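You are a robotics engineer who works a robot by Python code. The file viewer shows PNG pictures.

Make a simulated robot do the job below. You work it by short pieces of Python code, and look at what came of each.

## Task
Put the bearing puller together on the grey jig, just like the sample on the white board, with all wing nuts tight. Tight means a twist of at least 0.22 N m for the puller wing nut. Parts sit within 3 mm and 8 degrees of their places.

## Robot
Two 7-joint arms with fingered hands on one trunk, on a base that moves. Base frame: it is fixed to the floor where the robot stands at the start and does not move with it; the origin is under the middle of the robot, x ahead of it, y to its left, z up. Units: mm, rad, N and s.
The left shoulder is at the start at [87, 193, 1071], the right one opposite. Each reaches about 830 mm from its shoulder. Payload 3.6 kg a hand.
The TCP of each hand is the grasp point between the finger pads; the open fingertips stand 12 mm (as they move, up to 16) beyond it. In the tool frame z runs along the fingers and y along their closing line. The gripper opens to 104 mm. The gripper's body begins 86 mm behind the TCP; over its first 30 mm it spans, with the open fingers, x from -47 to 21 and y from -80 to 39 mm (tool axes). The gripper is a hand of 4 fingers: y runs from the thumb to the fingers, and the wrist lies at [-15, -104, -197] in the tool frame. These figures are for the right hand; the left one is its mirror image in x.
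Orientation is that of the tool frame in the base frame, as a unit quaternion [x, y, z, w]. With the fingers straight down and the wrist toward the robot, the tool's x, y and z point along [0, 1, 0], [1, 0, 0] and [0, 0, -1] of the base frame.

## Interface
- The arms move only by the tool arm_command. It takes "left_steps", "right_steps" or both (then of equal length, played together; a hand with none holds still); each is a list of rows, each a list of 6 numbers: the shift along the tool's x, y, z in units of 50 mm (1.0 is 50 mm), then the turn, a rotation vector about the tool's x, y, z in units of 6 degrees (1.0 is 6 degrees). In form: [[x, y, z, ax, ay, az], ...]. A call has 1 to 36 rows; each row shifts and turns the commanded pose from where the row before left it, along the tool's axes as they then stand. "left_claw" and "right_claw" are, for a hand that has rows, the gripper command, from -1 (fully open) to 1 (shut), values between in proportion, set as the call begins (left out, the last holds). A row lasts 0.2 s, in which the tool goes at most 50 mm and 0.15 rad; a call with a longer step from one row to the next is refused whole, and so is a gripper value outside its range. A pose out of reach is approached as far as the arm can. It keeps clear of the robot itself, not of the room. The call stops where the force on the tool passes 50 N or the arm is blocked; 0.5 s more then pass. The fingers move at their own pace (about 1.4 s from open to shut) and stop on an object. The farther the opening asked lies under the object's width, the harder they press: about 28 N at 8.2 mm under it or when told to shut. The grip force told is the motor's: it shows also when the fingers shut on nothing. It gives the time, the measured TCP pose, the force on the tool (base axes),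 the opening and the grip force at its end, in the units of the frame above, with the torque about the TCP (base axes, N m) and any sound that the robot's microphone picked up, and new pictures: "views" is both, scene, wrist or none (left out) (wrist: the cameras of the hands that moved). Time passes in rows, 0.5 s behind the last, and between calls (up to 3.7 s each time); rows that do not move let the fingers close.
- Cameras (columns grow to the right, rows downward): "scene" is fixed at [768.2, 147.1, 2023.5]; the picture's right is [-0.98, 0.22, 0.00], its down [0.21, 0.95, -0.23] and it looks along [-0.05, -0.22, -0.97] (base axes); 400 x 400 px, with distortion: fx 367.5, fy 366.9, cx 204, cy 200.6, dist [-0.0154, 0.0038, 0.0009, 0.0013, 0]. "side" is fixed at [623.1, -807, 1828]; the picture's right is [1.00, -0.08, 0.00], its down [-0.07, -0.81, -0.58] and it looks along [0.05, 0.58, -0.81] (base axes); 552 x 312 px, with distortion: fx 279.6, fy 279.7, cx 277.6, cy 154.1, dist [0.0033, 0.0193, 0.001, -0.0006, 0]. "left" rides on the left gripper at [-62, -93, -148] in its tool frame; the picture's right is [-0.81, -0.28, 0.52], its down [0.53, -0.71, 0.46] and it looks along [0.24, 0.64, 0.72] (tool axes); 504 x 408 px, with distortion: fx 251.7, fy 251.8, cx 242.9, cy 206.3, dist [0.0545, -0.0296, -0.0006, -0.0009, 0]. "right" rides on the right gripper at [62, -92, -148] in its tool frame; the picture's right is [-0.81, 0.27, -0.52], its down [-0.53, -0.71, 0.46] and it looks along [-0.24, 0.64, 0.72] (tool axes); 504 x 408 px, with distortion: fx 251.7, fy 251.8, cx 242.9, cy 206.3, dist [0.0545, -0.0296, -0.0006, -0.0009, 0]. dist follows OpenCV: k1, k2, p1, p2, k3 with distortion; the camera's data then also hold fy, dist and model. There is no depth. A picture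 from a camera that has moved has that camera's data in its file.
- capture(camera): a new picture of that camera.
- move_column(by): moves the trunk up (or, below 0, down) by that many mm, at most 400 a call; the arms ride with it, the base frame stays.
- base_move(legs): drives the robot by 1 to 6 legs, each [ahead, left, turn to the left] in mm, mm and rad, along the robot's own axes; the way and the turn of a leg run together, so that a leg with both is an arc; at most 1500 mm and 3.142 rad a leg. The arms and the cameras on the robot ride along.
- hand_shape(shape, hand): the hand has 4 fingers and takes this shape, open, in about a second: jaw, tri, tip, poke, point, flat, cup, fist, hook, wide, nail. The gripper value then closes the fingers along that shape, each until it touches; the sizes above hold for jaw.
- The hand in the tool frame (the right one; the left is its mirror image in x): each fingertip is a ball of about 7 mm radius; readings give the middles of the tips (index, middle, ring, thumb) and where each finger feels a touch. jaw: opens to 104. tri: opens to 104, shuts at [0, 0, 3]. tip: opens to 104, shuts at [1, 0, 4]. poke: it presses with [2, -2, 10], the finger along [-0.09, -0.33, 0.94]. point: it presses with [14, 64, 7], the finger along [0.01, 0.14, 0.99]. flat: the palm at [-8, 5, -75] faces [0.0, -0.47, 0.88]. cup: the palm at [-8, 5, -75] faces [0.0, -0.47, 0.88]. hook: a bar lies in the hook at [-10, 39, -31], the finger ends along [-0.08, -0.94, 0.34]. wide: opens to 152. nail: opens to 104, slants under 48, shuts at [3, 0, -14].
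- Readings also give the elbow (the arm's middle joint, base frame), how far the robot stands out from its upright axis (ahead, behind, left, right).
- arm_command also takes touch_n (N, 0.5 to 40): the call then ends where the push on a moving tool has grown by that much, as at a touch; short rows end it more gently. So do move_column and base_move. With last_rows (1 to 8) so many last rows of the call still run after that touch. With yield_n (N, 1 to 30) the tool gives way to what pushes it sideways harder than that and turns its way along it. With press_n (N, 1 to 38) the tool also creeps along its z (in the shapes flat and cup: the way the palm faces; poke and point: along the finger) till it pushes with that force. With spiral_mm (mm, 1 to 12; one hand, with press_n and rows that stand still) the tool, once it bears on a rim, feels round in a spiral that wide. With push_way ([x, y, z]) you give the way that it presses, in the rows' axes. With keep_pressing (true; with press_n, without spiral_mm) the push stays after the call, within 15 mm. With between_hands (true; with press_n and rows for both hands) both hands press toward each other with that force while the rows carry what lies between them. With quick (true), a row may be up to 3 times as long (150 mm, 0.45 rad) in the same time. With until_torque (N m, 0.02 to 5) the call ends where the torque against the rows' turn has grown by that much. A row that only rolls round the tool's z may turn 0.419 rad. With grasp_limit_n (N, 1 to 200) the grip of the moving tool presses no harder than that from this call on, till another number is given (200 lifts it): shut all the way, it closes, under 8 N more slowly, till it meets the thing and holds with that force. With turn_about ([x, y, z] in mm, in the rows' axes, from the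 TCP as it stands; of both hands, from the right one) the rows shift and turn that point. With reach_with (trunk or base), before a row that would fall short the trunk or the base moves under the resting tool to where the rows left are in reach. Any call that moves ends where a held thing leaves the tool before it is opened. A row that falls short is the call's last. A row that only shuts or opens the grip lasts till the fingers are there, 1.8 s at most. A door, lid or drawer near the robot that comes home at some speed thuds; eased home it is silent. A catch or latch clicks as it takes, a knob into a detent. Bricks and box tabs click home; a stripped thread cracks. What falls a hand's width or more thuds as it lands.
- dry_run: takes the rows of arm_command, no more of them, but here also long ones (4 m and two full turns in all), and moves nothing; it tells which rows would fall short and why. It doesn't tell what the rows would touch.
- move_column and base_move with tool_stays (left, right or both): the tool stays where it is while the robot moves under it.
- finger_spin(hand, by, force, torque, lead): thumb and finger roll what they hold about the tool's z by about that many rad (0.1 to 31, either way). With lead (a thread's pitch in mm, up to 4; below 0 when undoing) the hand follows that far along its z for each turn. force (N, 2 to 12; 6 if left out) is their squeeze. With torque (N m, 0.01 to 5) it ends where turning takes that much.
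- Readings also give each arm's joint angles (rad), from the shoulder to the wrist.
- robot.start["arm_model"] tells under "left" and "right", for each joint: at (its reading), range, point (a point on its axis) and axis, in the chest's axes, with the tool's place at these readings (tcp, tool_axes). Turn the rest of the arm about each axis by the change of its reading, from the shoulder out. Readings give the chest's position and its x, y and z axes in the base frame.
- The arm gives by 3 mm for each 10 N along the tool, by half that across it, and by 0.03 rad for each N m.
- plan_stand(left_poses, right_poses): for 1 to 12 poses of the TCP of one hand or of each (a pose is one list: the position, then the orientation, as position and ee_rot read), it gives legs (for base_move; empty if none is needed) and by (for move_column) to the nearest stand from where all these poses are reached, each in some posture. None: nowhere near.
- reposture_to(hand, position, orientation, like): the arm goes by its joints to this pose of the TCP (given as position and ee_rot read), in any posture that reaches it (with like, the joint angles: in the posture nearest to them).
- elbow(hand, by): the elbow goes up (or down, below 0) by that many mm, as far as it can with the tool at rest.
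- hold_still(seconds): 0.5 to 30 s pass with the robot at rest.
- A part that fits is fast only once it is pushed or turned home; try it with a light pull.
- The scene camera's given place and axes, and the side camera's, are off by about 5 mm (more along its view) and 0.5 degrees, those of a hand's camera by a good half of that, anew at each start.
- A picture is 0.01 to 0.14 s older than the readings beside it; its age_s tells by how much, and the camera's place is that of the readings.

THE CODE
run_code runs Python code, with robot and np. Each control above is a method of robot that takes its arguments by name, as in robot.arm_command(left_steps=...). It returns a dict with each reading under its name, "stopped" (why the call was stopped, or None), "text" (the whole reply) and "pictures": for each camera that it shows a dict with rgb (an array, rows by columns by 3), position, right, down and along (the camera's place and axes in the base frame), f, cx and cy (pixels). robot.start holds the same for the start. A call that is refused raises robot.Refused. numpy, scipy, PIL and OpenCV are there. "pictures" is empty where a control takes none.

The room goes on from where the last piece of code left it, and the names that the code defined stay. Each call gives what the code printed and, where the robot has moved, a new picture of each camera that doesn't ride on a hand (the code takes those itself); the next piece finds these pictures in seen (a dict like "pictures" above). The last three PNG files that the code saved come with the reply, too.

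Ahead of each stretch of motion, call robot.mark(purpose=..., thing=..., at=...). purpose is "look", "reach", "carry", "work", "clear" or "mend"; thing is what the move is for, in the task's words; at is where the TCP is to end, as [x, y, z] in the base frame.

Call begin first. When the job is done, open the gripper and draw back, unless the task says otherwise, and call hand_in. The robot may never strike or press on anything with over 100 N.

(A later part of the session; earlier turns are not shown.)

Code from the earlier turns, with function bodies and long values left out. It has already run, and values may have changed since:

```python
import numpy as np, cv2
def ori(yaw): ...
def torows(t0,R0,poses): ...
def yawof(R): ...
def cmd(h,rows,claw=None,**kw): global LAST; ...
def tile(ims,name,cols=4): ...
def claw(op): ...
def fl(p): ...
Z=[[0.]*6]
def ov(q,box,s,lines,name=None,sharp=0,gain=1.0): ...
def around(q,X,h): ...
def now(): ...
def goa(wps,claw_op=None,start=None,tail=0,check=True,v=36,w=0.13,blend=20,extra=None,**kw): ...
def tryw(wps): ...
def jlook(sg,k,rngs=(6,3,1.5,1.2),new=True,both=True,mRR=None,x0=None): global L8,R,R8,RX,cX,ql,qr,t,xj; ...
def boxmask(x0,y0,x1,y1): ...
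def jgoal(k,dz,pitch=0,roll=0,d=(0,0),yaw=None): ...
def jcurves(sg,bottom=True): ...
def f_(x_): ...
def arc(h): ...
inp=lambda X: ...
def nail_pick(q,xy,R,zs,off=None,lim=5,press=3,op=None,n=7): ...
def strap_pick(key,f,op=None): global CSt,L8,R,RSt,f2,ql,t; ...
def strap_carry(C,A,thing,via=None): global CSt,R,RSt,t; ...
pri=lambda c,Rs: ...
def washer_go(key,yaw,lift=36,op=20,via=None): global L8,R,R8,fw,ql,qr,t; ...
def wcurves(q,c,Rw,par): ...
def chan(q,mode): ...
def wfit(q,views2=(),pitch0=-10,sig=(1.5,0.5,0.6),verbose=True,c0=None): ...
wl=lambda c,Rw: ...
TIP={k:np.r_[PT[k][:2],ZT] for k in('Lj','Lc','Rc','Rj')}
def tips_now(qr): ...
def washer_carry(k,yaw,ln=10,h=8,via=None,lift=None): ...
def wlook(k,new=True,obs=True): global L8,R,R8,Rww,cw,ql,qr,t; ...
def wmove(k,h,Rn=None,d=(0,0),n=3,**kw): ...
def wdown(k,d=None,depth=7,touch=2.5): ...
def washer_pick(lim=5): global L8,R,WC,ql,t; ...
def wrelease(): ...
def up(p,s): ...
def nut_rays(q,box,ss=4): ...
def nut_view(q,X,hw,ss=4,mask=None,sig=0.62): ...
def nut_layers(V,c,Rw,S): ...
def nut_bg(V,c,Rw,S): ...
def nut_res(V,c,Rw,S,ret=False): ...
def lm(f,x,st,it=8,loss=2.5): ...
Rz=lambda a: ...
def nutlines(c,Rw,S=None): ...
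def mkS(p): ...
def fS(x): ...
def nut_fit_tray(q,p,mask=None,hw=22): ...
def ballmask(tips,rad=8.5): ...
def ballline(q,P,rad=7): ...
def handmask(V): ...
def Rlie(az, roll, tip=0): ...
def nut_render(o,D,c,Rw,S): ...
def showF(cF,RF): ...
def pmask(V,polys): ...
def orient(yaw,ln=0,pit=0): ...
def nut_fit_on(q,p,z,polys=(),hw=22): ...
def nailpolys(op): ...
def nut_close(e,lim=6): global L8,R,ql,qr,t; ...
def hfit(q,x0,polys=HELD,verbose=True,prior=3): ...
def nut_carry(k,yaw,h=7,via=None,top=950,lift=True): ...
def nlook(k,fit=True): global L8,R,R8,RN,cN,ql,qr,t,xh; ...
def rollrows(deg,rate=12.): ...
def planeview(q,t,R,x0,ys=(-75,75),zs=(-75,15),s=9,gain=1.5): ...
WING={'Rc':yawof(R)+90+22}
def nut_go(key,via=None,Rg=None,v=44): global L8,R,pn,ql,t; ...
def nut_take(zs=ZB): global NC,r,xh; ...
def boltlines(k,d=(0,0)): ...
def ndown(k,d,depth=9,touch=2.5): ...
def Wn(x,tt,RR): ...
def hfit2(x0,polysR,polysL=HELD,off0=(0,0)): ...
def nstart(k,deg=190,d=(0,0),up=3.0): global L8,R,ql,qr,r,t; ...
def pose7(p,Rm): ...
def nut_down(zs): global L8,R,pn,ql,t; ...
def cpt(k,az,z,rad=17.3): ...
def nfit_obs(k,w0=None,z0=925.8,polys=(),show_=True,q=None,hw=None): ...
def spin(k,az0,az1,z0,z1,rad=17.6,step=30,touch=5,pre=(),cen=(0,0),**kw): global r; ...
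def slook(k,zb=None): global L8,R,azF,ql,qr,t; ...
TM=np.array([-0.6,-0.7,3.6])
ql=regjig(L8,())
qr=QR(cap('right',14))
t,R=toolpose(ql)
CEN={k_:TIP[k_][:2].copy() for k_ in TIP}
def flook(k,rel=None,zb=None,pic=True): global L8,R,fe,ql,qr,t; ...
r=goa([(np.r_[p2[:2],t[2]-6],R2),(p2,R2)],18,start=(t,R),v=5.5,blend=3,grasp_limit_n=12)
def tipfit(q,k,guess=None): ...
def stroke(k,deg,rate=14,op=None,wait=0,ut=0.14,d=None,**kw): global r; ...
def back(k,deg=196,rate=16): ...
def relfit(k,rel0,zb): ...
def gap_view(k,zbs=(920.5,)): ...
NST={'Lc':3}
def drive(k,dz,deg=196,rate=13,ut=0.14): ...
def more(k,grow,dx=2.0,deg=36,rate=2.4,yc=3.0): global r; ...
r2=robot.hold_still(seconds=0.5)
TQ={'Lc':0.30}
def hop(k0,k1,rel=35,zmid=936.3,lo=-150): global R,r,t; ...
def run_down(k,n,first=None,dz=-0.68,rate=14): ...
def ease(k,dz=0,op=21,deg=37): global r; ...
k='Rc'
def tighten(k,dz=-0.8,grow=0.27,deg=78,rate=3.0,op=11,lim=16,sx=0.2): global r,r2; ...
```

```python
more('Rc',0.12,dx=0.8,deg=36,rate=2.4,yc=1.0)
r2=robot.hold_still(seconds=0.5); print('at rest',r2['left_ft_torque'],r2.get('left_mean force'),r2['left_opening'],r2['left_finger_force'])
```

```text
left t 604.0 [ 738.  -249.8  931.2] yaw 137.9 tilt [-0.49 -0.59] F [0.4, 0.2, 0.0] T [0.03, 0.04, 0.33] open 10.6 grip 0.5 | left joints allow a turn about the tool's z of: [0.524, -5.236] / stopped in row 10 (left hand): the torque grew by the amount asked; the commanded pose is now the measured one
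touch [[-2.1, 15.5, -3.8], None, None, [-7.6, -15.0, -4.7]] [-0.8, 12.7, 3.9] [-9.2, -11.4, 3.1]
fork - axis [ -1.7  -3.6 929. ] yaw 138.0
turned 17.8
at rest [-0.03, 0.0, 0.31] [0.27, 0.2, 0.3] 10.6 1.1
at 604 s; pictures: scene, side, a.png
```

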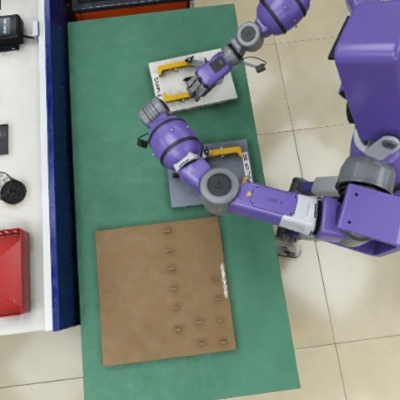

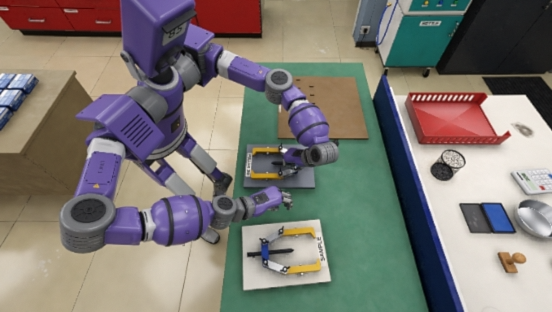

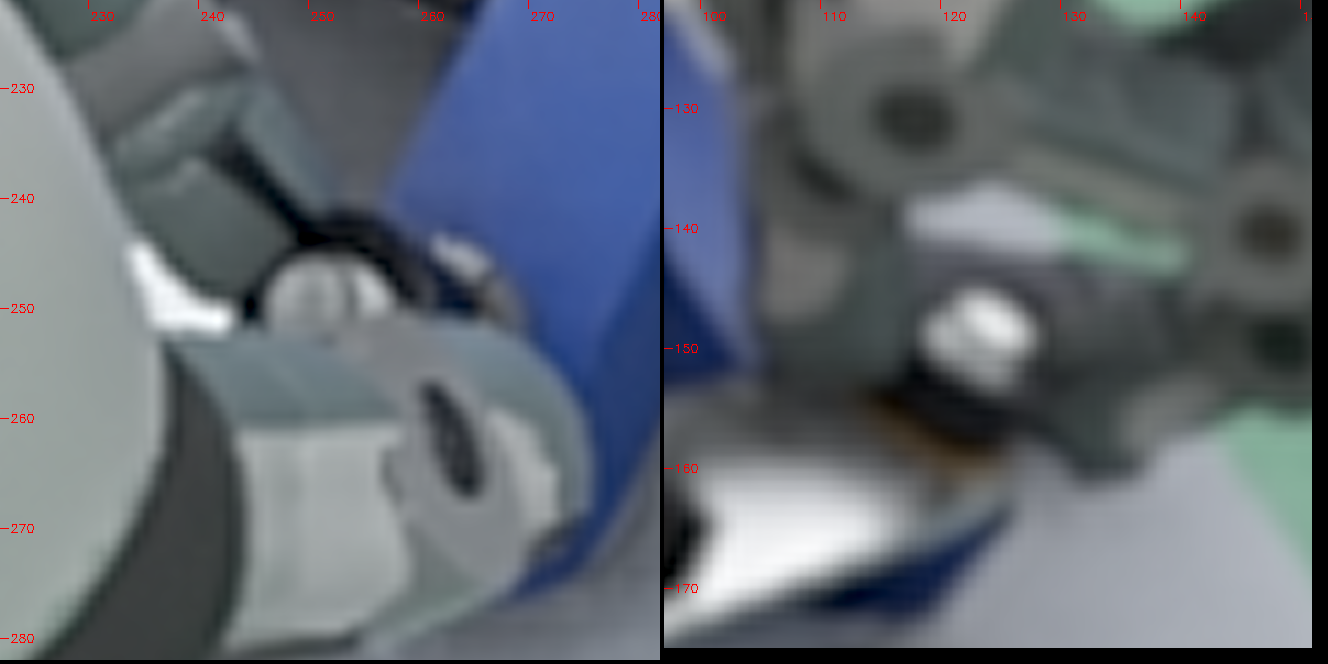

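```python
TQ['Rc']=0.31
def hop(k0,k1,rel=35,zmid=936.3,lo=-150,back=42):
    global r,t,R
    t,R=now(); y0=yawof(R); y0-=360*(y0>60); y1=(WING[k1]-90-rel-lo)%180+lo
    robot.mark(purpose='clear',thing='wing nut',at=fl(t+[0,0,24]))
    c0=t+R@TM; c1=np.r_[CEN[k0],c0[2]+1]; P=[]
    for s,a_ in((.15,5),(.4,13),(.7,21),(.9,29),(1,36),(1,back)):
        Ri=ori(y0+a_); P.append((c0+(c1-c0)*s-Ri@TM,Ri))
    r=cmd('left',torows(t,R,P),claw=claw(21),grasp_limit_n=12); print(r.get('left_touch'))
    assert r['stopped'] is None and abs(r['left_ft_torque'][2])<0.07 and np.linalg.norm(r['left_ft_force'] if 'left_ft_force' in r else [0])<3,'still bearing'
    t,R=now(); y0+=back; R1=ori(y1); p1=np.r_[CEN[k1],zmid]-R1@TM; print('yaw',round(y0),'->',round(y1))
    robot.mark(purpose='reach',thing='wing nut',at=fl(p1))
    r=goa([(np.r_[t[:2],959],ori(y0+np.sign(y1-y0)*3)),(np.r_[(t[:2]+p1[:2])/2,961],ori((y0+y1)/2)),(np.r_[p1[:2],960],R1),(p1,R1)],32,v=16,w=0.143,blend=7); print(r.get('left_touch'),r['left_joint angles'])
    return y1
print([x for x in r.keys() if 'force' in x])
y1=hop('Rc','Rj'); k='Rj'; flook(k,35,925.8)
```

```text
['left_force', 'left_finger_force', 'right_force', 'right_finger_force']
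left t 606.1 [ 739.1 -246.   932.9] yaw 179.4 tilt [-0.08  0.24] F [-0.7, 0.2, -0.1] T [0.0, 0.01, 0.01] open 22.0 grip 0.0 | left joints allow a turn about the tool's z of: [1.222, -4.363]
None
yaw -180 -> -52
left t 610.4 [ 679.6 -268.2  938.3] yaw -52.1 tilt [ 0.04 -0.47] F [0.1, 1.2, -0.1] T [-0.01, -0.02, -0.02] open 31.4 grip 0.0 | left joints allow a turn about the tool's z of: [3.84, -1.92]
None [1.904, 0.686, -1.733, 2.14, 0.766, -1.178, 1.288]
fork - axis [  0.2  -1.9 937.4] yaw -52.1
at 610 s; pictures: scene, side, a.png
```

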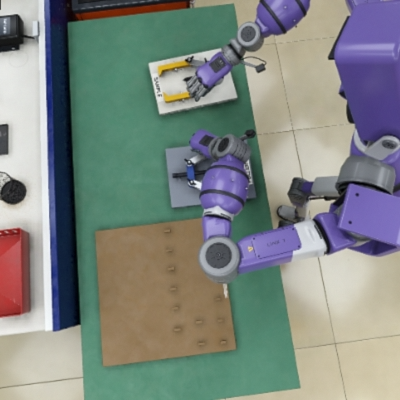

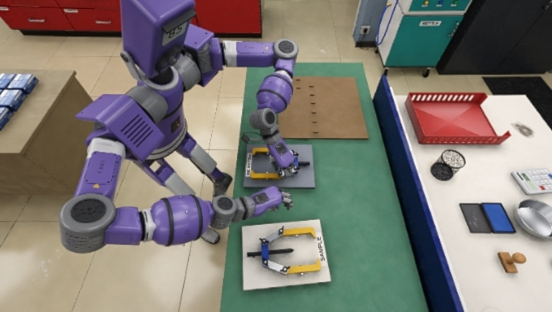

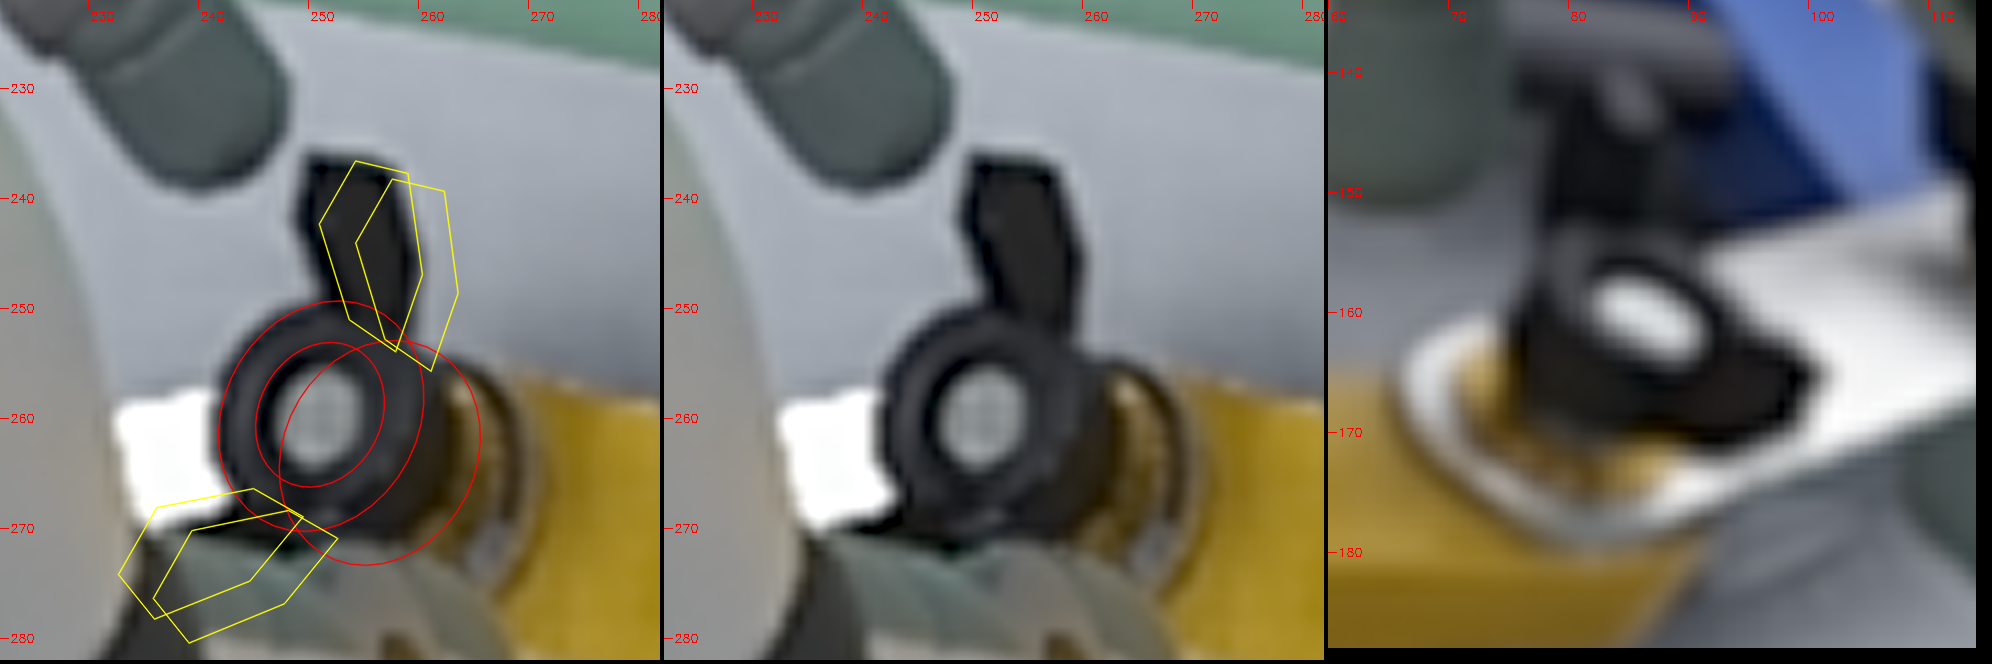

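```python
robot.mark(purpose='work',thing='wing nut',at=fl(t+[0,0,-3]))
run_down('Rj',4,first=y1+210,dz=-0.8)
```

```text
correct [0.2 1.4 0. ]
left t 613.7 [ 680.1 -266.6  938.8] yaw 149.8 tilt [-0.38 -0.48] F [1.7, 0.8, 1.6] T [0.0, -0.03, 0.04] open 16.9 grip 0.9 | left joints allow a turn about the tool's z of: [1.047, -4.712]
14 touch [[-6.3, 11.1, 3.3], None, None, [3.2, -11.0, 4.5]] [0.2, 13.1, 4.0] [-0.9, -15.5, 2.5] [1.902, 0.218, -1.679, 1.107, 2.07, -1.803, -2.201]
left t 616.9 [ 681.7 -266.6  941.2] yaw -13.9 tilt [ 0.26 -0.52] F [-0.8, -0.5, 0.4] T [-0.02, -0.02, -0.02] open 41.7 grip 0.0 | left joints allow a turn about the tool's z of: [4.363, -1.222]
14 touch None [0.2, 28.3, 3.9] [-0.6, -28.8, 2.7] [1.885, 0.473, -1.712, 2.08, 0.782, -1.688, 1.941]
fork - axis [ -0.4   0.1 937.9] yaw -13.9
correct [ 0.   0.  -0.8]
left t 621.6 [ 679.5 -265.7  938.9] yaw 150.0 tilt [-0.1  -0.06] F [0.1, -0.2, -0.5] T [0.02, -0.01, 0.07] open 16.2 grip 0.9 | left joints allow a turn about the tool's z of: [1.047, -1.92]
17 touch [[-5.0, 12.1, 4.3], None, None, [4.6, -12.8, 2.7]] [-0.3, 14.9, 4.0] [-1.0, -15.3, 2.2] [1.916, 0.213, -1.695, 1.103, 2.086, -1.799, -2.197]
left t 625.0 [ 680.6 -267.   940.1] yaw -14.1 tilt [ 0.01 -0.57] F [0.1, -0.1, 1.1] T [0.04, 0.0, 0.0] open 40.4 grip 0.1 | left joints allow a turn about the tool's z of: [1.396, -1.222]
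14 touch None [-0.3, 27.9, 4.4] [-0.3, -28.1, 2.5] [1.93, 0.471, -1.754, 2.086, 0.808, -1.658, 1.967]
fork - axis [ -0.7  -0.1 937.4] yaw -14.0
correct [ 0.   0.  -0.8]
left t 630.0 [ 679.2 -267.1  937.9] yaw 150.0 tilt [-0.03 -0.41] F [-0.4, -0.5, 1.0] T [-0.01, 0.04, 0.05] open 11.5 grip 0.4 | left joints allow a turn about the tool's z of: [1.047, -1.92]
17 touch [[-4.7, 11.3, 4.5], None, None, [3.4, -10.9, 4.4]] [-0.5, 14.3, 3.5] [-1.4, -15.3, 3.4] [1.932, 0.213, -1.726, 1.108, 2.107, -1.78, -2.21]
left t 633.3 [ 681.  -265.9  936.3] yaw -14.0 tilt [ 0.19 -0.43] F [-0.2, -0.1, 0.0] T [0.0, -0.02, 0.0] open 38.0 grip 0.1 | left joints allow a turn about the tool's z of: [1.396, -1.222]
14 touch None [0.5, 28.2, 5.0] [-0.1, -29.0, 4.6] [1.946, 0.461, -1.789, 2.08, 0.815, -1.639, 1.99]
fork - axis [ -0.5   0.9 935.1] yaw -13.8
correct [ 0.  -0.  -0.8]
left t 637.8 [ 678.5 -267.3  937.1] yaw 150.0 tilt [-0.34 -0.33] F [0.7, -0.3, -0.1] T [0.0, -0.02, 0.02] open 18.1 grip 0.0 | left joints allow a turn about the tool's z of: [1.047, -1.92]
17 touch [[-5.8, 12.5, 3.9], None, None, [5.5, -14.0, 2.7]] [0.5, 15.4, 3.9] [-0.2, -17.0, 3.2] [1.944, 0.211, -1.751, 1.103, 2.129, -1.773, -2.217]
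left t 641.1 [ 681.3 -264.8  937.2] yaw -14.1 tilt [ 0.1 -0.5] F [0.7, 0.6, 0.2] T [-0.01, -0.03, -0.01] open 42.2 grip 0.1 | left joints allow a turn about the tool's z of: [1.396, -1.222]
14 touch None [0.4, 28.6, 3.5] [-0.3, -29.0, 3.3] [1.953, 0.461, -1.796, 2.08, 0.817, -1.63, 1.993]
fork - axis [ -0.7   1.2 935.3] yaw -14.0
strokes 4
at 641 s; pictures: scene, side, a.png
```

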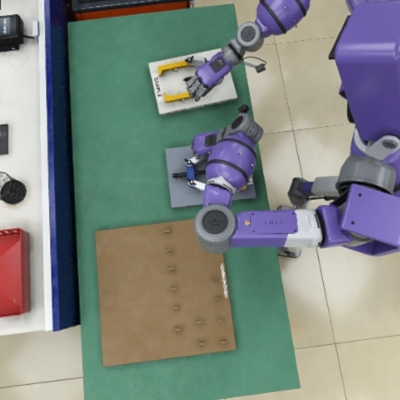

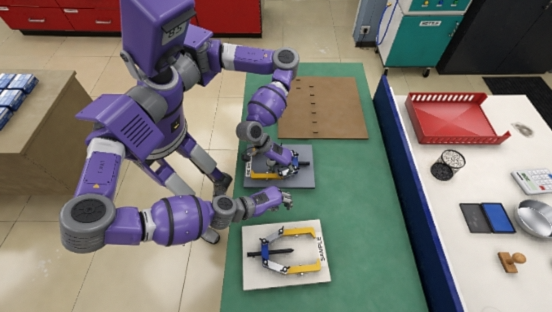

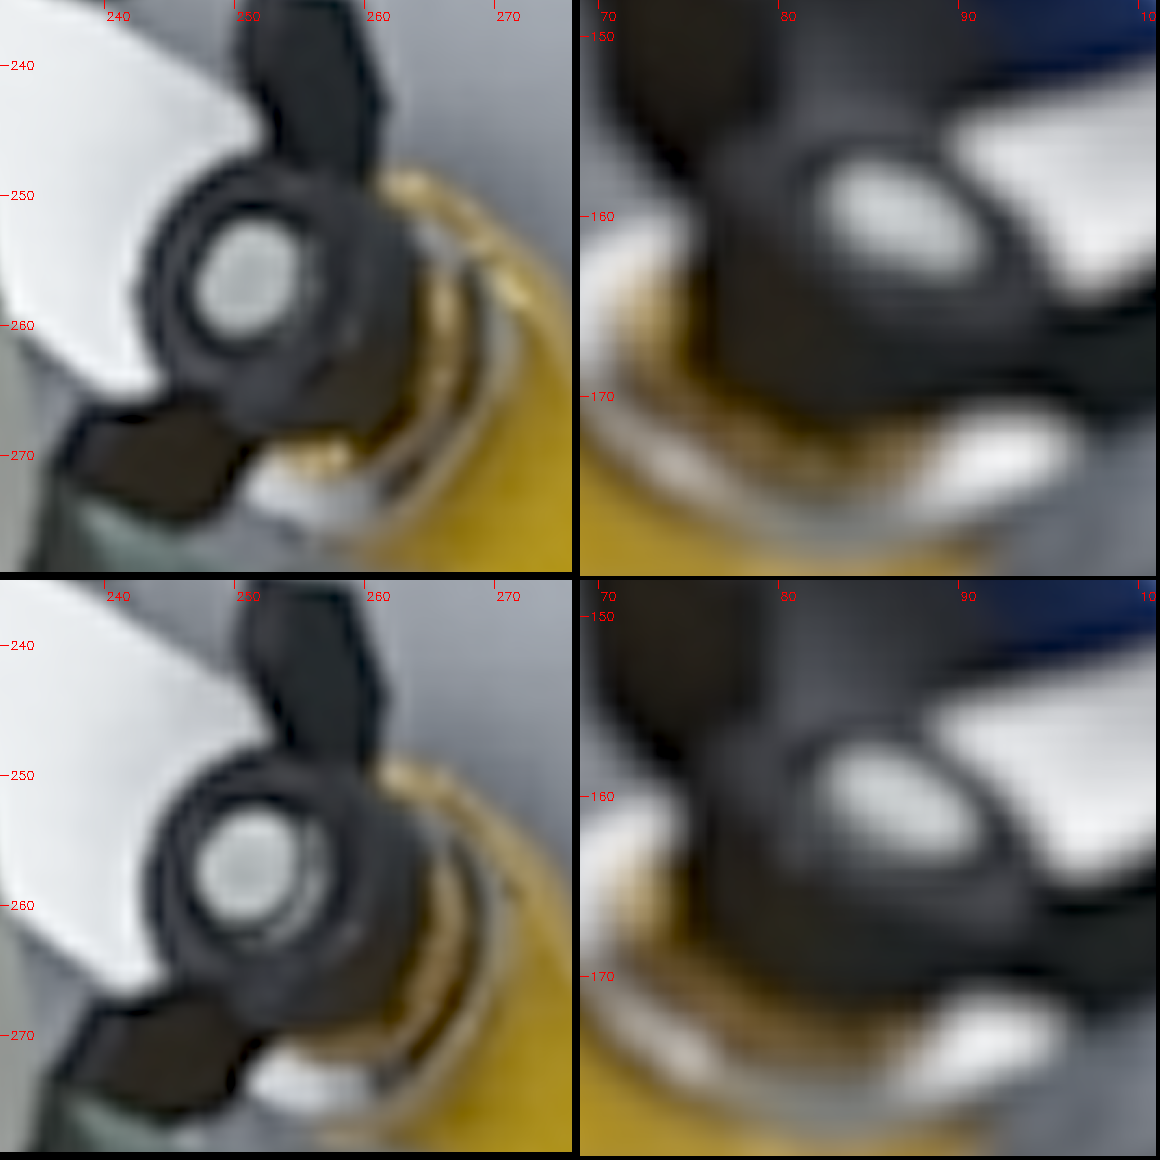

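```python
run_down('Rj',3,dz=-1.3,rate=13)
```

```text
correct [ 0.  -0.  -1.3]
left t 645.0 [ 677.9 -265.5  936.3] yaw 150.1 tilt [-0.14 -0.21] F [-0.2, -0.9, 0.6] T [0.02, -0.01, 0.04] open 16.1 grip 0.7 | left joints allow a turn about the tool's z of: [1.047, -1.92]
18 touch [[-5.8, 13.5, 3.9], None, None, [4.2, -13.2, 2.3]] [-0.3, 14.8, 4.6] [-1.2, -16.2, 2.3] [1.939, 0.213, -1.747, 1.11, 2.122, -1.768, -2.211]
left t 648.4 [ 680.4 -266.1  936.2] yaw -13.8 tilt [ 0.42 -0.54] F [1.0, 0.1, -0.1] T [-0.03, -0.02, 0.0] open 39.3 grip 0.1 | left joints allow a turn about the tool's z of: [1.396, -1.222]
14 touch None [0.0, 27.5, 3.9] [-0.4, -29.0, 2.6] [1.96, 0.459, -1.803, 2.08, 0.82, -1.63, 2.0]
fork - axis [  0.7   1.3 933.8] yaw -13.8
correct [-0.  -0.  -1.3]
left t 652.4 [ 678.8 -265.6  933.7] yaw 149.9 tilt [-0.24 -0.27] F [-0.1, -1.7, 0.5] T [0.0, 0.0, 0.0] open 16.8 grip 0.4 | left joints allow a turn about the tool's z of: [1.047, -1.92]
18 touch [[-5.3, 13.3, 3.8], None, None, [5.2, -14.9, 3.1]] [0.3, 15.2, 4.2] [-1.8, -16.3, 2.7] [1.943, 0.208, -1.763, 1.101, 2.131, -1.763, -2.222]
left t 655.6 [ 680.7 -266.7  934.6] yaw -14.0 tilt [ 0.03 -0.41] F [-0.3, -1.0, -0.1] T [0.01, -0.01, -0.02] open 41.1 grip 0.0 | left joints allow a turn about the tool's z of: [1.396, -1.222]
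14 touch None [-0.4, 27.6, 4.0] [-0.2, -28.3, 2.8] [1.955, 0.457, -1.812, 2.073, 0.819, -1.618, 2.0]
fork - axis [  0.4   0.1 933.2] yaw -13.9
correct [ 0.   0.  -1.3]
left t 659.6 [ 678.2 -266.8  932.7] yaw 150.0 tilt [-0.34 -0.33] F [-0.1, -0.9, 0.0] T [-0.03, -0.02, 0.02] open 16.7 grip 0.7 | left joints allow a turn about the tool's z of: [1.047, -1.745]
18 touch [[-5.6, 13.4, 4.2], None, None, [3.6, -14.4, 3.0]] [0.1, 14.4, 3.7] [-1.3, -15.1, 2.8] [1.936, 0.206, -1.761, 1.096, 2.129, -1.759, -2.229]
left t 662.9 [ 680.8 -265.5  933.1] yaw -14.0 tilt [ 0.26 -0.52] F [-0.2, -0.3, -0.3] T [-0.01, 0.02, 0.03] open 40.1 grip 0.0 | left joints allow a turn about the tool's z of: [1.396, -1.222]
14 touch None [0.4, 26.8, 3.9] [-0.1, -29.0, 2.2] [1.977, 0.452, -1.826, 2.077, 0.827, -1.613, 2.012]
fork - axis [ -1.5   0.9 931. ] yaw -13.8
strokes 7
at 663 s; pictures: scene, side, a.png
```

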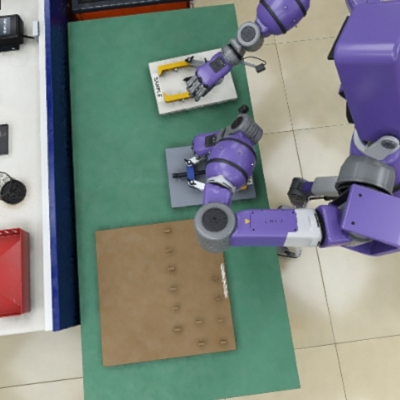

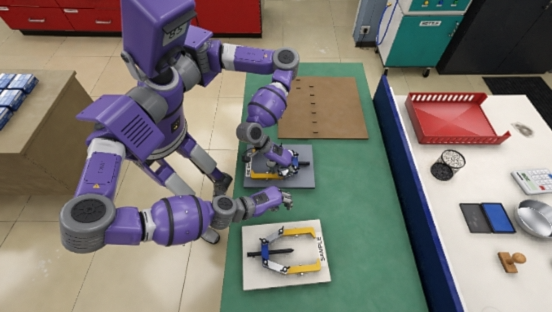

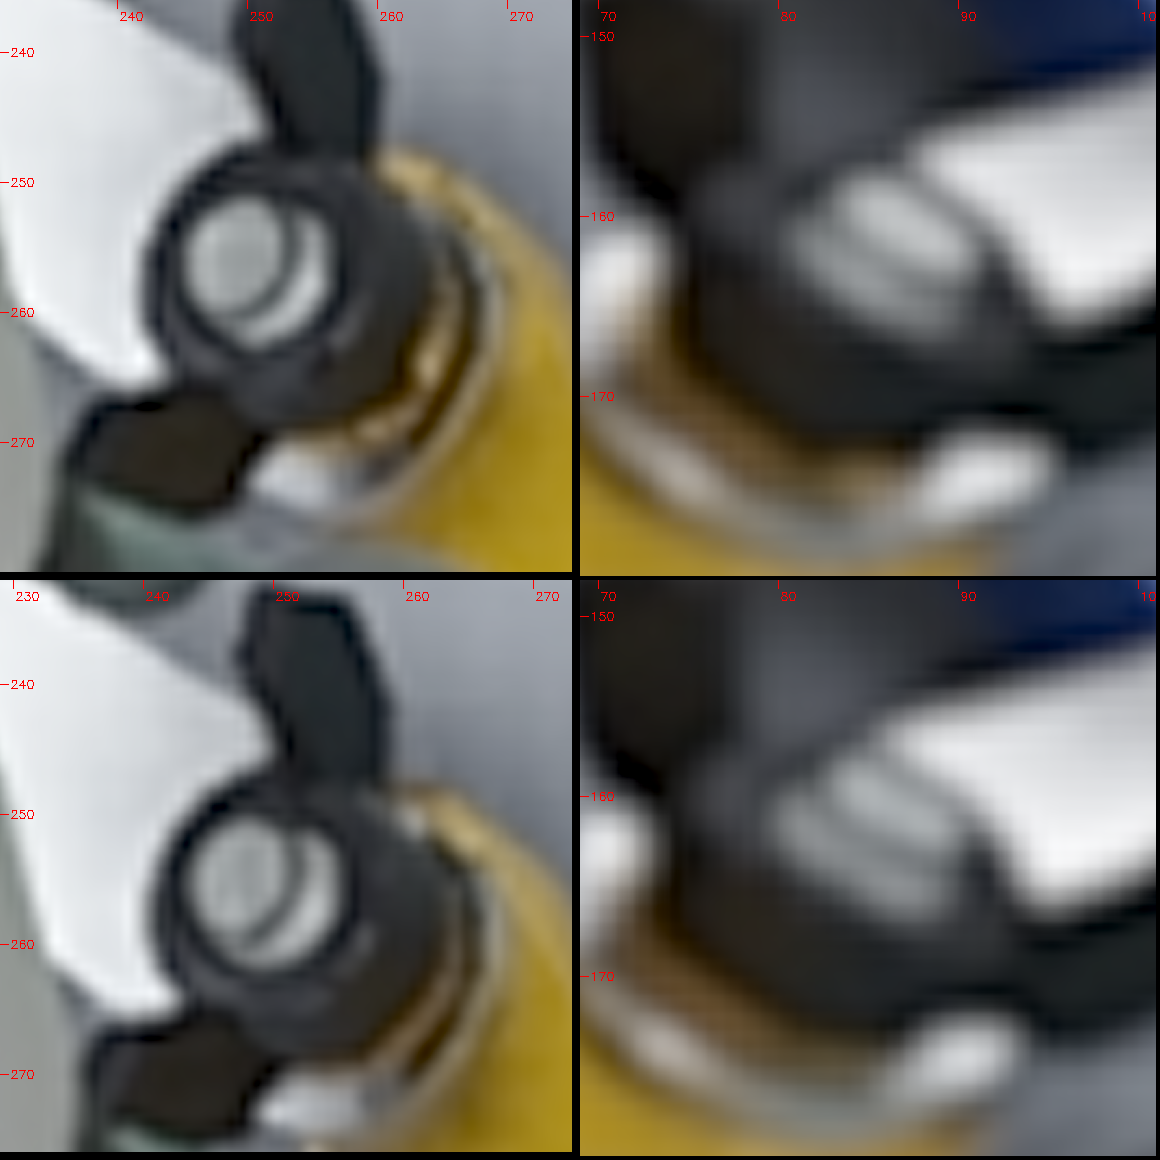

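```python
run_down('Rj',2,dz=-0.6,rate=11)
```

```text
correct [ 0.7  0.1 -0.6]
left t 667.7 [ 681.6 -269.4  932. ] yaw -154.7 tilt [-0.37 -0.58] F [0.4, -0.1, -0.1] T [0.0, -0.01, 0.12] open 15.5 grip 0.9 | left joints allow a turn about the tool's z of: [1.92, -0.873] / stopped in row 16 (left hand): the torque grew by the amount asked; the commanded pose is now the measured one
21 touch [[-5.0, 14.7, 4.7], None, None, [2.4, -14.5, 2.8]] [0.4, 16.5, 4.3] [-4.4, -16.2, 2.8] [1.953, 0.531, -1.761, 1.447, 2.224, -1.183, -1.431]
fork - axis [  1.1  -0.4 930.6] yaw -154.7
strokes 8
at 668 s; pictures: scene, side, a.png
```

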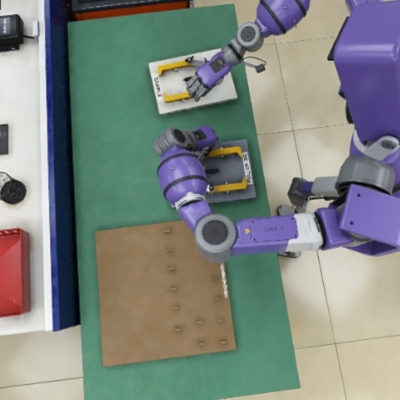

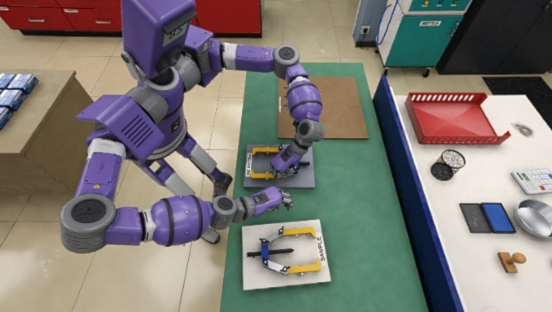

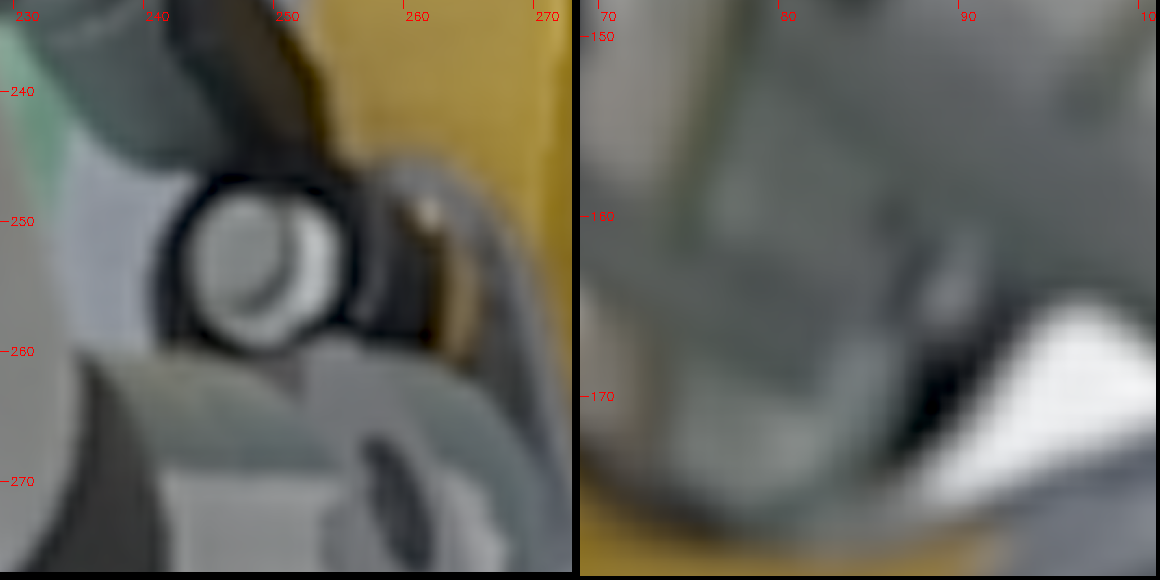

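```python
tighten('Rj',dz=-0.6,grow=0.22,deg=78,sx=0.2)
```

```text
left t 674.3 [ 679.5 -270.7  932.9] yaw 168.4 tilt [-0.51 -1.01] F [-0.1, -1.7, 0.8] T [-0.05, -0.02, 0.24] open 10.6 grip 0.6 | left joints allow a turn about the tool's z of: [1.396, -1.571] / stopped in row 16 (left hand): the torque grew by the amount asked; the commanded pose is now the measured one
touch [[-5.5, 14.9, 1.3], None, None, [-2.2, -12.8, 1.1]] [-0.1, 14.6, 4.8] [-7.8, -12.8, 3.2]
fork - axis [  0.8  -2.7 930.2] yaw 168.5
turned 36.8
at rest [0.02, -0.05, 0.29] [-0.3, -2.45, 0.17] 11.0 0.2
at 675 s; pictures: scene, side, a.png
```

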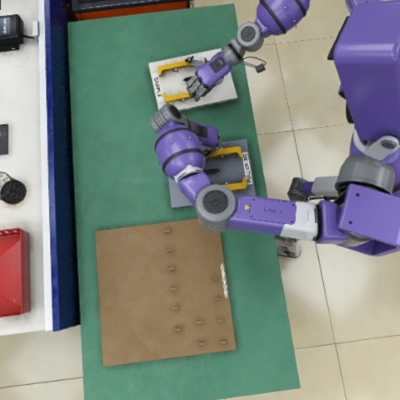

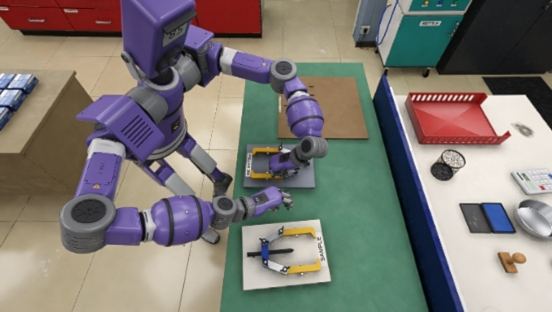

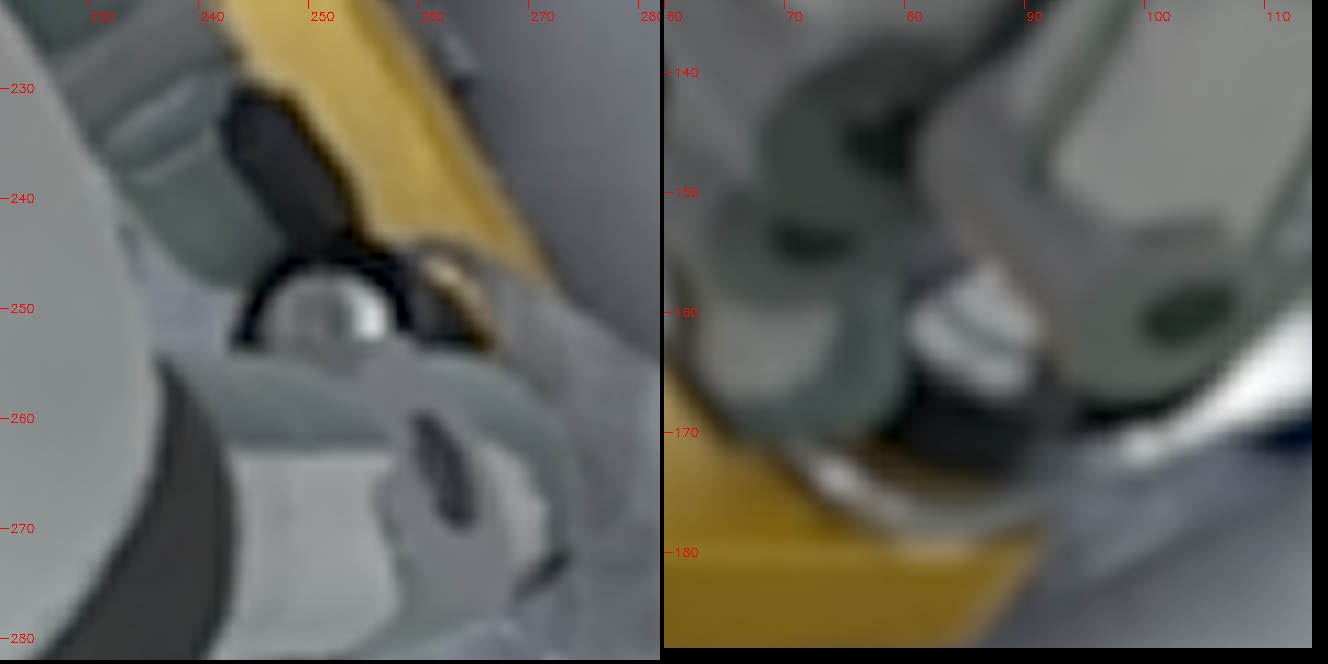

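```python
v=[]
for i in range(3):
    r2=robot.hold_still(seconds=0.5); v.append(r2['left_ft_torque'][2]); print(r2['left_ft_torque'],r2.get('left_mean force'))
print(np.mean(v))
```

```text
[0.0, 0.0, 0.29] [-0.39, -2.77, -0.43]
[-0.03, 0.01, 0.24] [-0.41, -2.74, -0.21]
[-0.03, 0.01, 0.25] [-0.24, -2.55, -0.15]
0.26
at 676 s; pictures: scene, side
```

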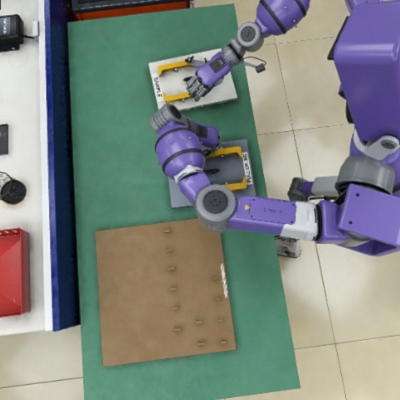

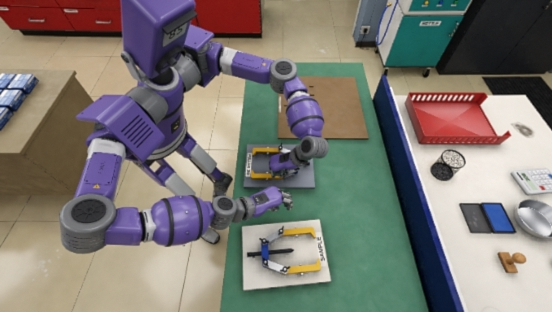

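```python
more('Rj',0.09,dx=0.0,deg=7.3,rate=2.4,yc=1.0)
r2=robot.hold_still(seconds=0.5); print('at rest',r2['left_ft_torque'],r2.get('left_mean force'),r2['left_opening'],r2['left_finger_force'])
```

```text
left t 677.9 [ 679.1 -271.7  932.5] yaw 163.6 tilt [-0.53 -0.82] F [-0.6, -1.3, 0.0] T [0.0, -0.01, 0.28] open 10.4 grip 1.1 | left joints allow a turn about the tool's z of: [1.222, -1.571] / stopped in row 4 (left hand): the torque grew by the amount asked; the commanded pose is now the measured one
touch [[-5.5, 15.8, 1.0], None, None, [-2.7, -13.0, 0.3]] [-1.0, 14.7, 4.8] [-9.2, -12.5, 3.0]
fork - axis [ -0.2  -4.4 931. ] yaw 163.5
turned 5.0
at rest [-0.02, 0.01, 0.27] [0.06, -0.51, 0.33] 9.8 1.1
at 678 s; pictures: scene, side, a.png
```

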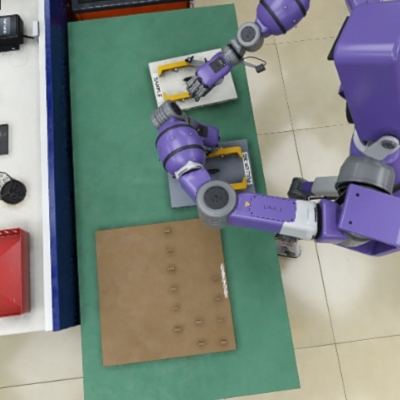

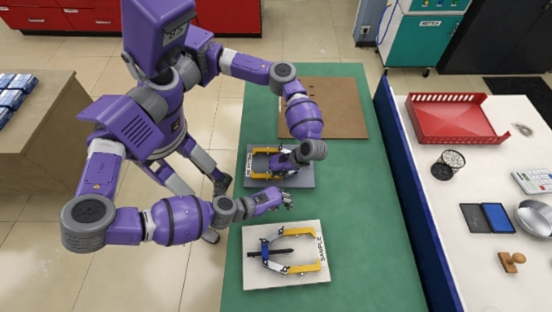

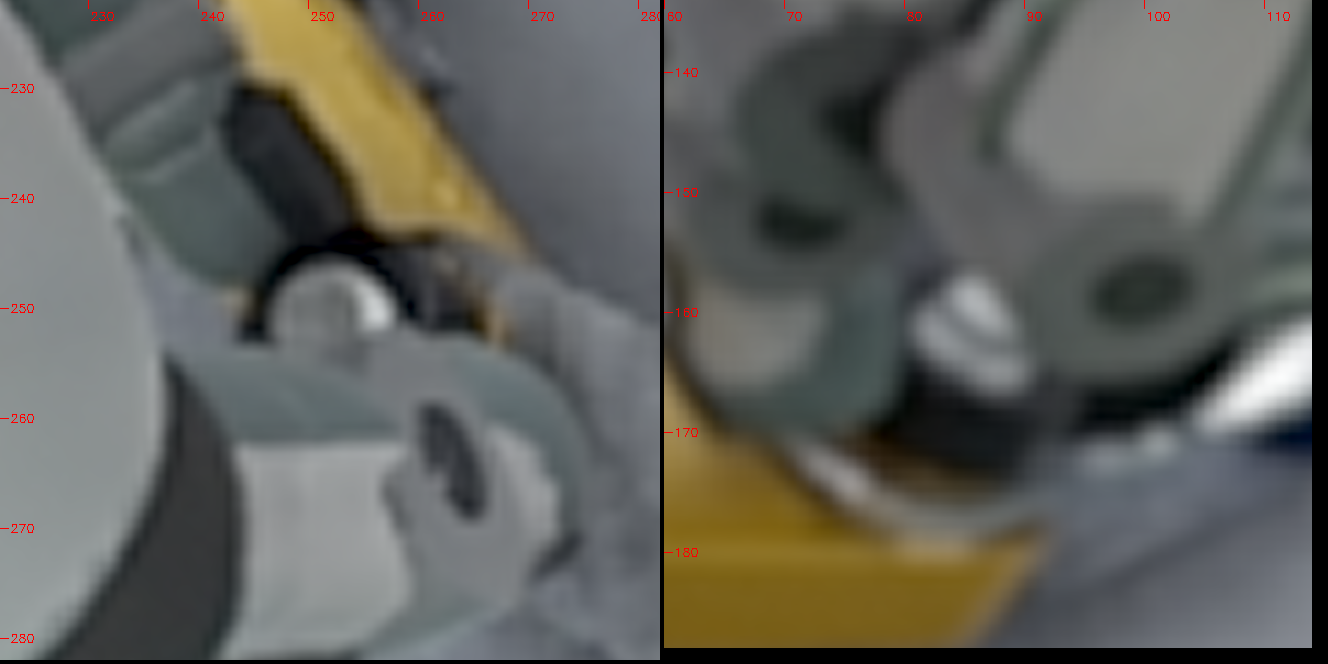

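```python
TQ['Rj']=0.28
y1=hop('Rj','Lj',back=44); k='Lj'; flook(k,35,925.8)
```

```text
left t 680.1 [ 679.7 -268.   933. ] yaw -153.1 tilt [0.12 0.2 ] F [0.5, -0.1, -0.5] T [-0.01, 0.03, 0.01] open 22.5 grip 0.0 | left joints allow a turn about the tool's z of: [2.094, -0.873]
None
yaw -152 -> -67
left t 683.5 [ 691.3 -147.6  940.4] yaw -67.0 tilt [ 0.09 -0.45] F [0.7, 0.8, -0.1] T [0.0, -0.01, 0.01] open 31.3 grip 0.0 | left joints allow a turn about the tool's z of: [3.665, -2.094]
None [2.124, 1.157, -2.002, 2.351, 0.895, -0.805, 0.84]
fork - axis [  0.5   0.3 937.5] yaw -67.1
at 684 s; pictures: scene, side, a.png
```

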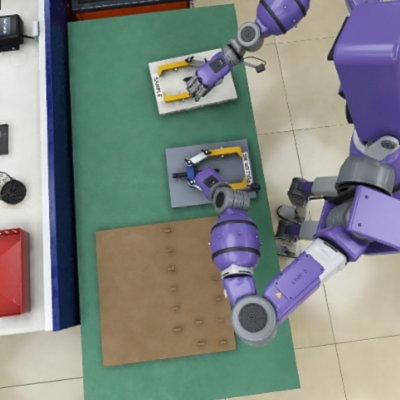

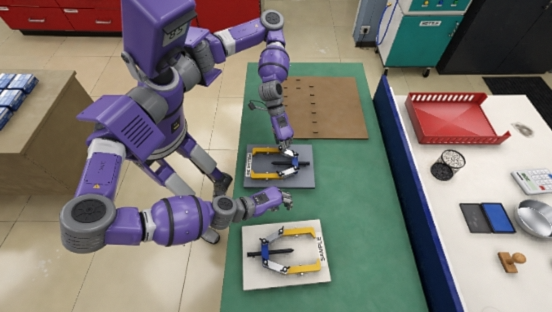

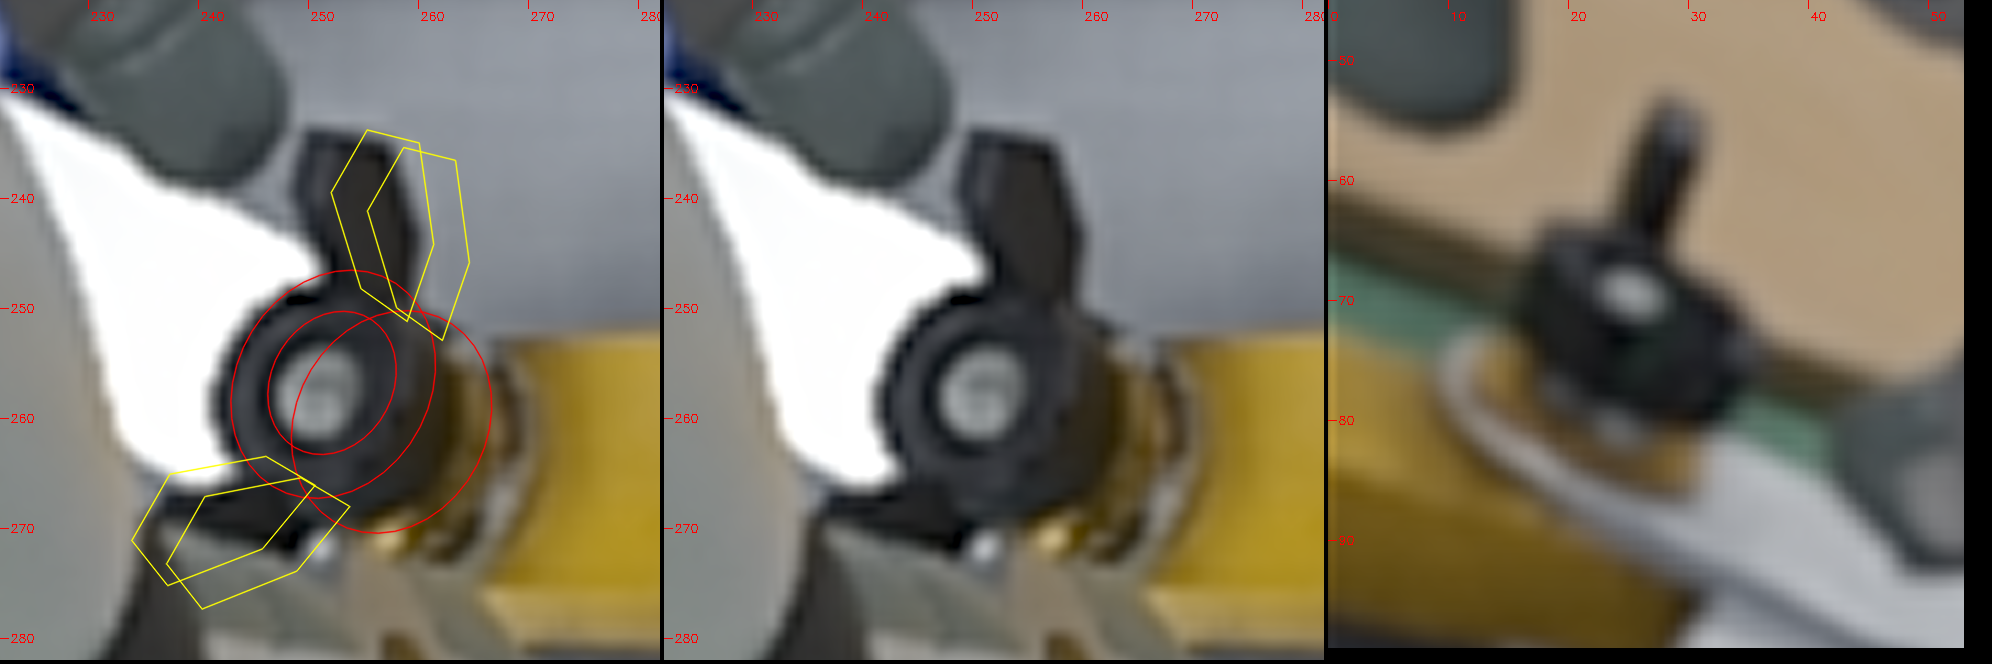

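```python
def run_down(k,n,first=None,dz=-0.68,rate=14,op=41):
    IM=[]
    for i in range(n):
        deg=first if (i==0 and first) else 196
        drive(k,0 if (i==0 and first) else dz,deg=deg,rate=rate,ut=0.13); NST[k]=NST.get(k,0)+1
        if r['stopped'] is not None: break
        stroke(k,-196,17,op=op,ut=None); flook(k,pic=False); IM+=gap_view(k)
        if r['stopped'] is not None or r.get('left_touch'): break
    if r['stopped'] is not None: flook(k,pic=False); IM+=gap_view(k)
    tile(IM[-4:],'a.png',2); print('strokes',NST[k])
robot.mark(purpose='work',thing='wing nut',at=fl(t+[0,0,-3]))
run_down('Lj',4,first=y1+210,dz=-0.8)
```

```text
correct [ 0. -0.  0.]
left t 687.2 [ 689.6 -147.2  940. ] yaw 149.9 tilt [ 0.02 -0.26] F [0.0, -0.1, 1.1] T [0.02, 0.01, 0.02] open 18.4 grip 0.1 | left joints allow a turn about the tool's z of: [1.222, -4.538]
13 touch [[-5.3, 12.8, 3.7], None, None, [5.7, -13.0, 2.6]] [-0.4, 16.4, 4.0] [-0.1, -16.7, 3.2] [2.042, 0.599, -1.876, 1.573, 2.143, -1.665, -2.204]
left t 690.4 [ 692.9 -147.3  940.7] yaw -14.0 tilt [ 0.08 -0.66] F [0.3, -1.2, -0.1] T [0.01, 0.01, -0.01] open 42.6 grip 0.1 | left joints allow a turn about the tool's z of: [4.712, -1.047]
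14 touch None [-0.1, 28.0, 4.0] [0.6, -28.9, 3.1] [1.95, 0.874, -1.829, 2.426, 0.712, -1.614, 1.929]
fork - axis [ -0.2   0.5 937.3] yaw -14.0
correct [ 0.  -0.  -0.8]
left t 695.3 [ 689.7 -145.1  938.9] yaw 150.0 tilt [-0.3  -0.17] F [-0.1, -0.9, -0.2] T [-0.01, -0.02, 0.04] open 19.0 grip 0.1 | left joints allow a turn about the tool's z of: [1.222, -4.538]
17 touch [[-4.7, 13.0, 4.0], None, None, [6.6, -13.7, 2.3]] [-0.5, 15.1, 4.0] [0.2, -16.5, 2.7] [2.018, 0.606, -1.838, 1.571, 2.126, -1.686, -2.19]
left t 698.6 [ 691.8 -144.8  939.8] yaw -13.5 tilt [-0.01 -0.73] F [-0.1, -0.4, -0.4] T [-0.02, 0.05, 0.04] open 41.3 grip 0.1 | left joints allow a turn about the tool's z of: [4.712, -1.047]
14 touch None [0.0, 26.8, 4.2] [0.2, -27.7, 2.8] [1.934, 0.88, -1.808, 2.433, 0.71, -1.63, 1.927]
fork - axis [ -0.5   2.2 937. ] yaw -13.6
correct [ 0.5 -1.3 -0.8]
left t 702.4 [ 691.6 -147.6  939.2] yaw 150.3 tilt [ 0.02 -0.26] F [-1.2, 0.7, -0.1] T [-0.02, 0.03, 0.04] open 14.2 grip 2.6 | left joints allow a turn about the tool's z of: [1.222, -4.538]
17 touch [[-5.2, 10.8, 4.4], None, None, [4.0, -11.9, 2.7]] [-1.1, 13.2, 4.0] [-0.8, -15.6, 3.0] [2.014, 0.604, -1.827, 1.569, 2.121, -1.689, -2.183]
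left t 705.7 [ 690.2 -147.   939.1] yaw -13.6 tilt [ 0.12 -0.34] F [0.2, -0.3, -0.5] T [0.01, -0.01, -0.02] open 42.6 grip 0.0 | left joints allow a turn about the tool's z of: [4.712, -1.047]
14 touch None [0.2, 28.1, 3.1] [0.0, -29.3, 3.3] [1.916, 0.867, -1.803, 2.421, 0.703, -1.635, 1.925]
fork - axis [ -0.5   0.1 936.6] yaw -13.5
correct [ 0.   0.  -0.8]
left t 710.3 [ 691.3 -147.   938. ] yaw 150.3 tilt [-0.12 -0.47] F [0.2, -0.1, 0.1] T [-0.02, -0.01, 0.04] open 17.9 grip 0.1 | left joints allow a turn about the tool's z of: [1.222, -4.538]
17 touch [[-5.0, 12.9, 4.3], None, None, [5.7, -13.9, 3.4]] [0.5, 16.6, 4.3] [1.5, -17.1, 3.7] [2.012, 0.604, -1.831, 1.567, 2.119, -1.686, -2.189]
left t 713.5 [ 693.3 -146.4  937. ] yaw -13.5 tilt [ 0.19 -0.43] F [-0.2, 0.5, 0.2] T [0.01, -0.01, 0.0] open 41.5 grip 0.1 | left joints allow a turn about the tool's z of: [4.712, -1.222]
14 touch None [0.8, 27.6, 4.4] [0.3, -27.8, 3.2] [1.911, 0.873, -1.803, 2.419, 0.693, -1.634, 1.923]
fork - axis [  1.    1.5 935. ] yaw -13.5
strokes 4
at 713 s; pictures: scene, side, a.png
```

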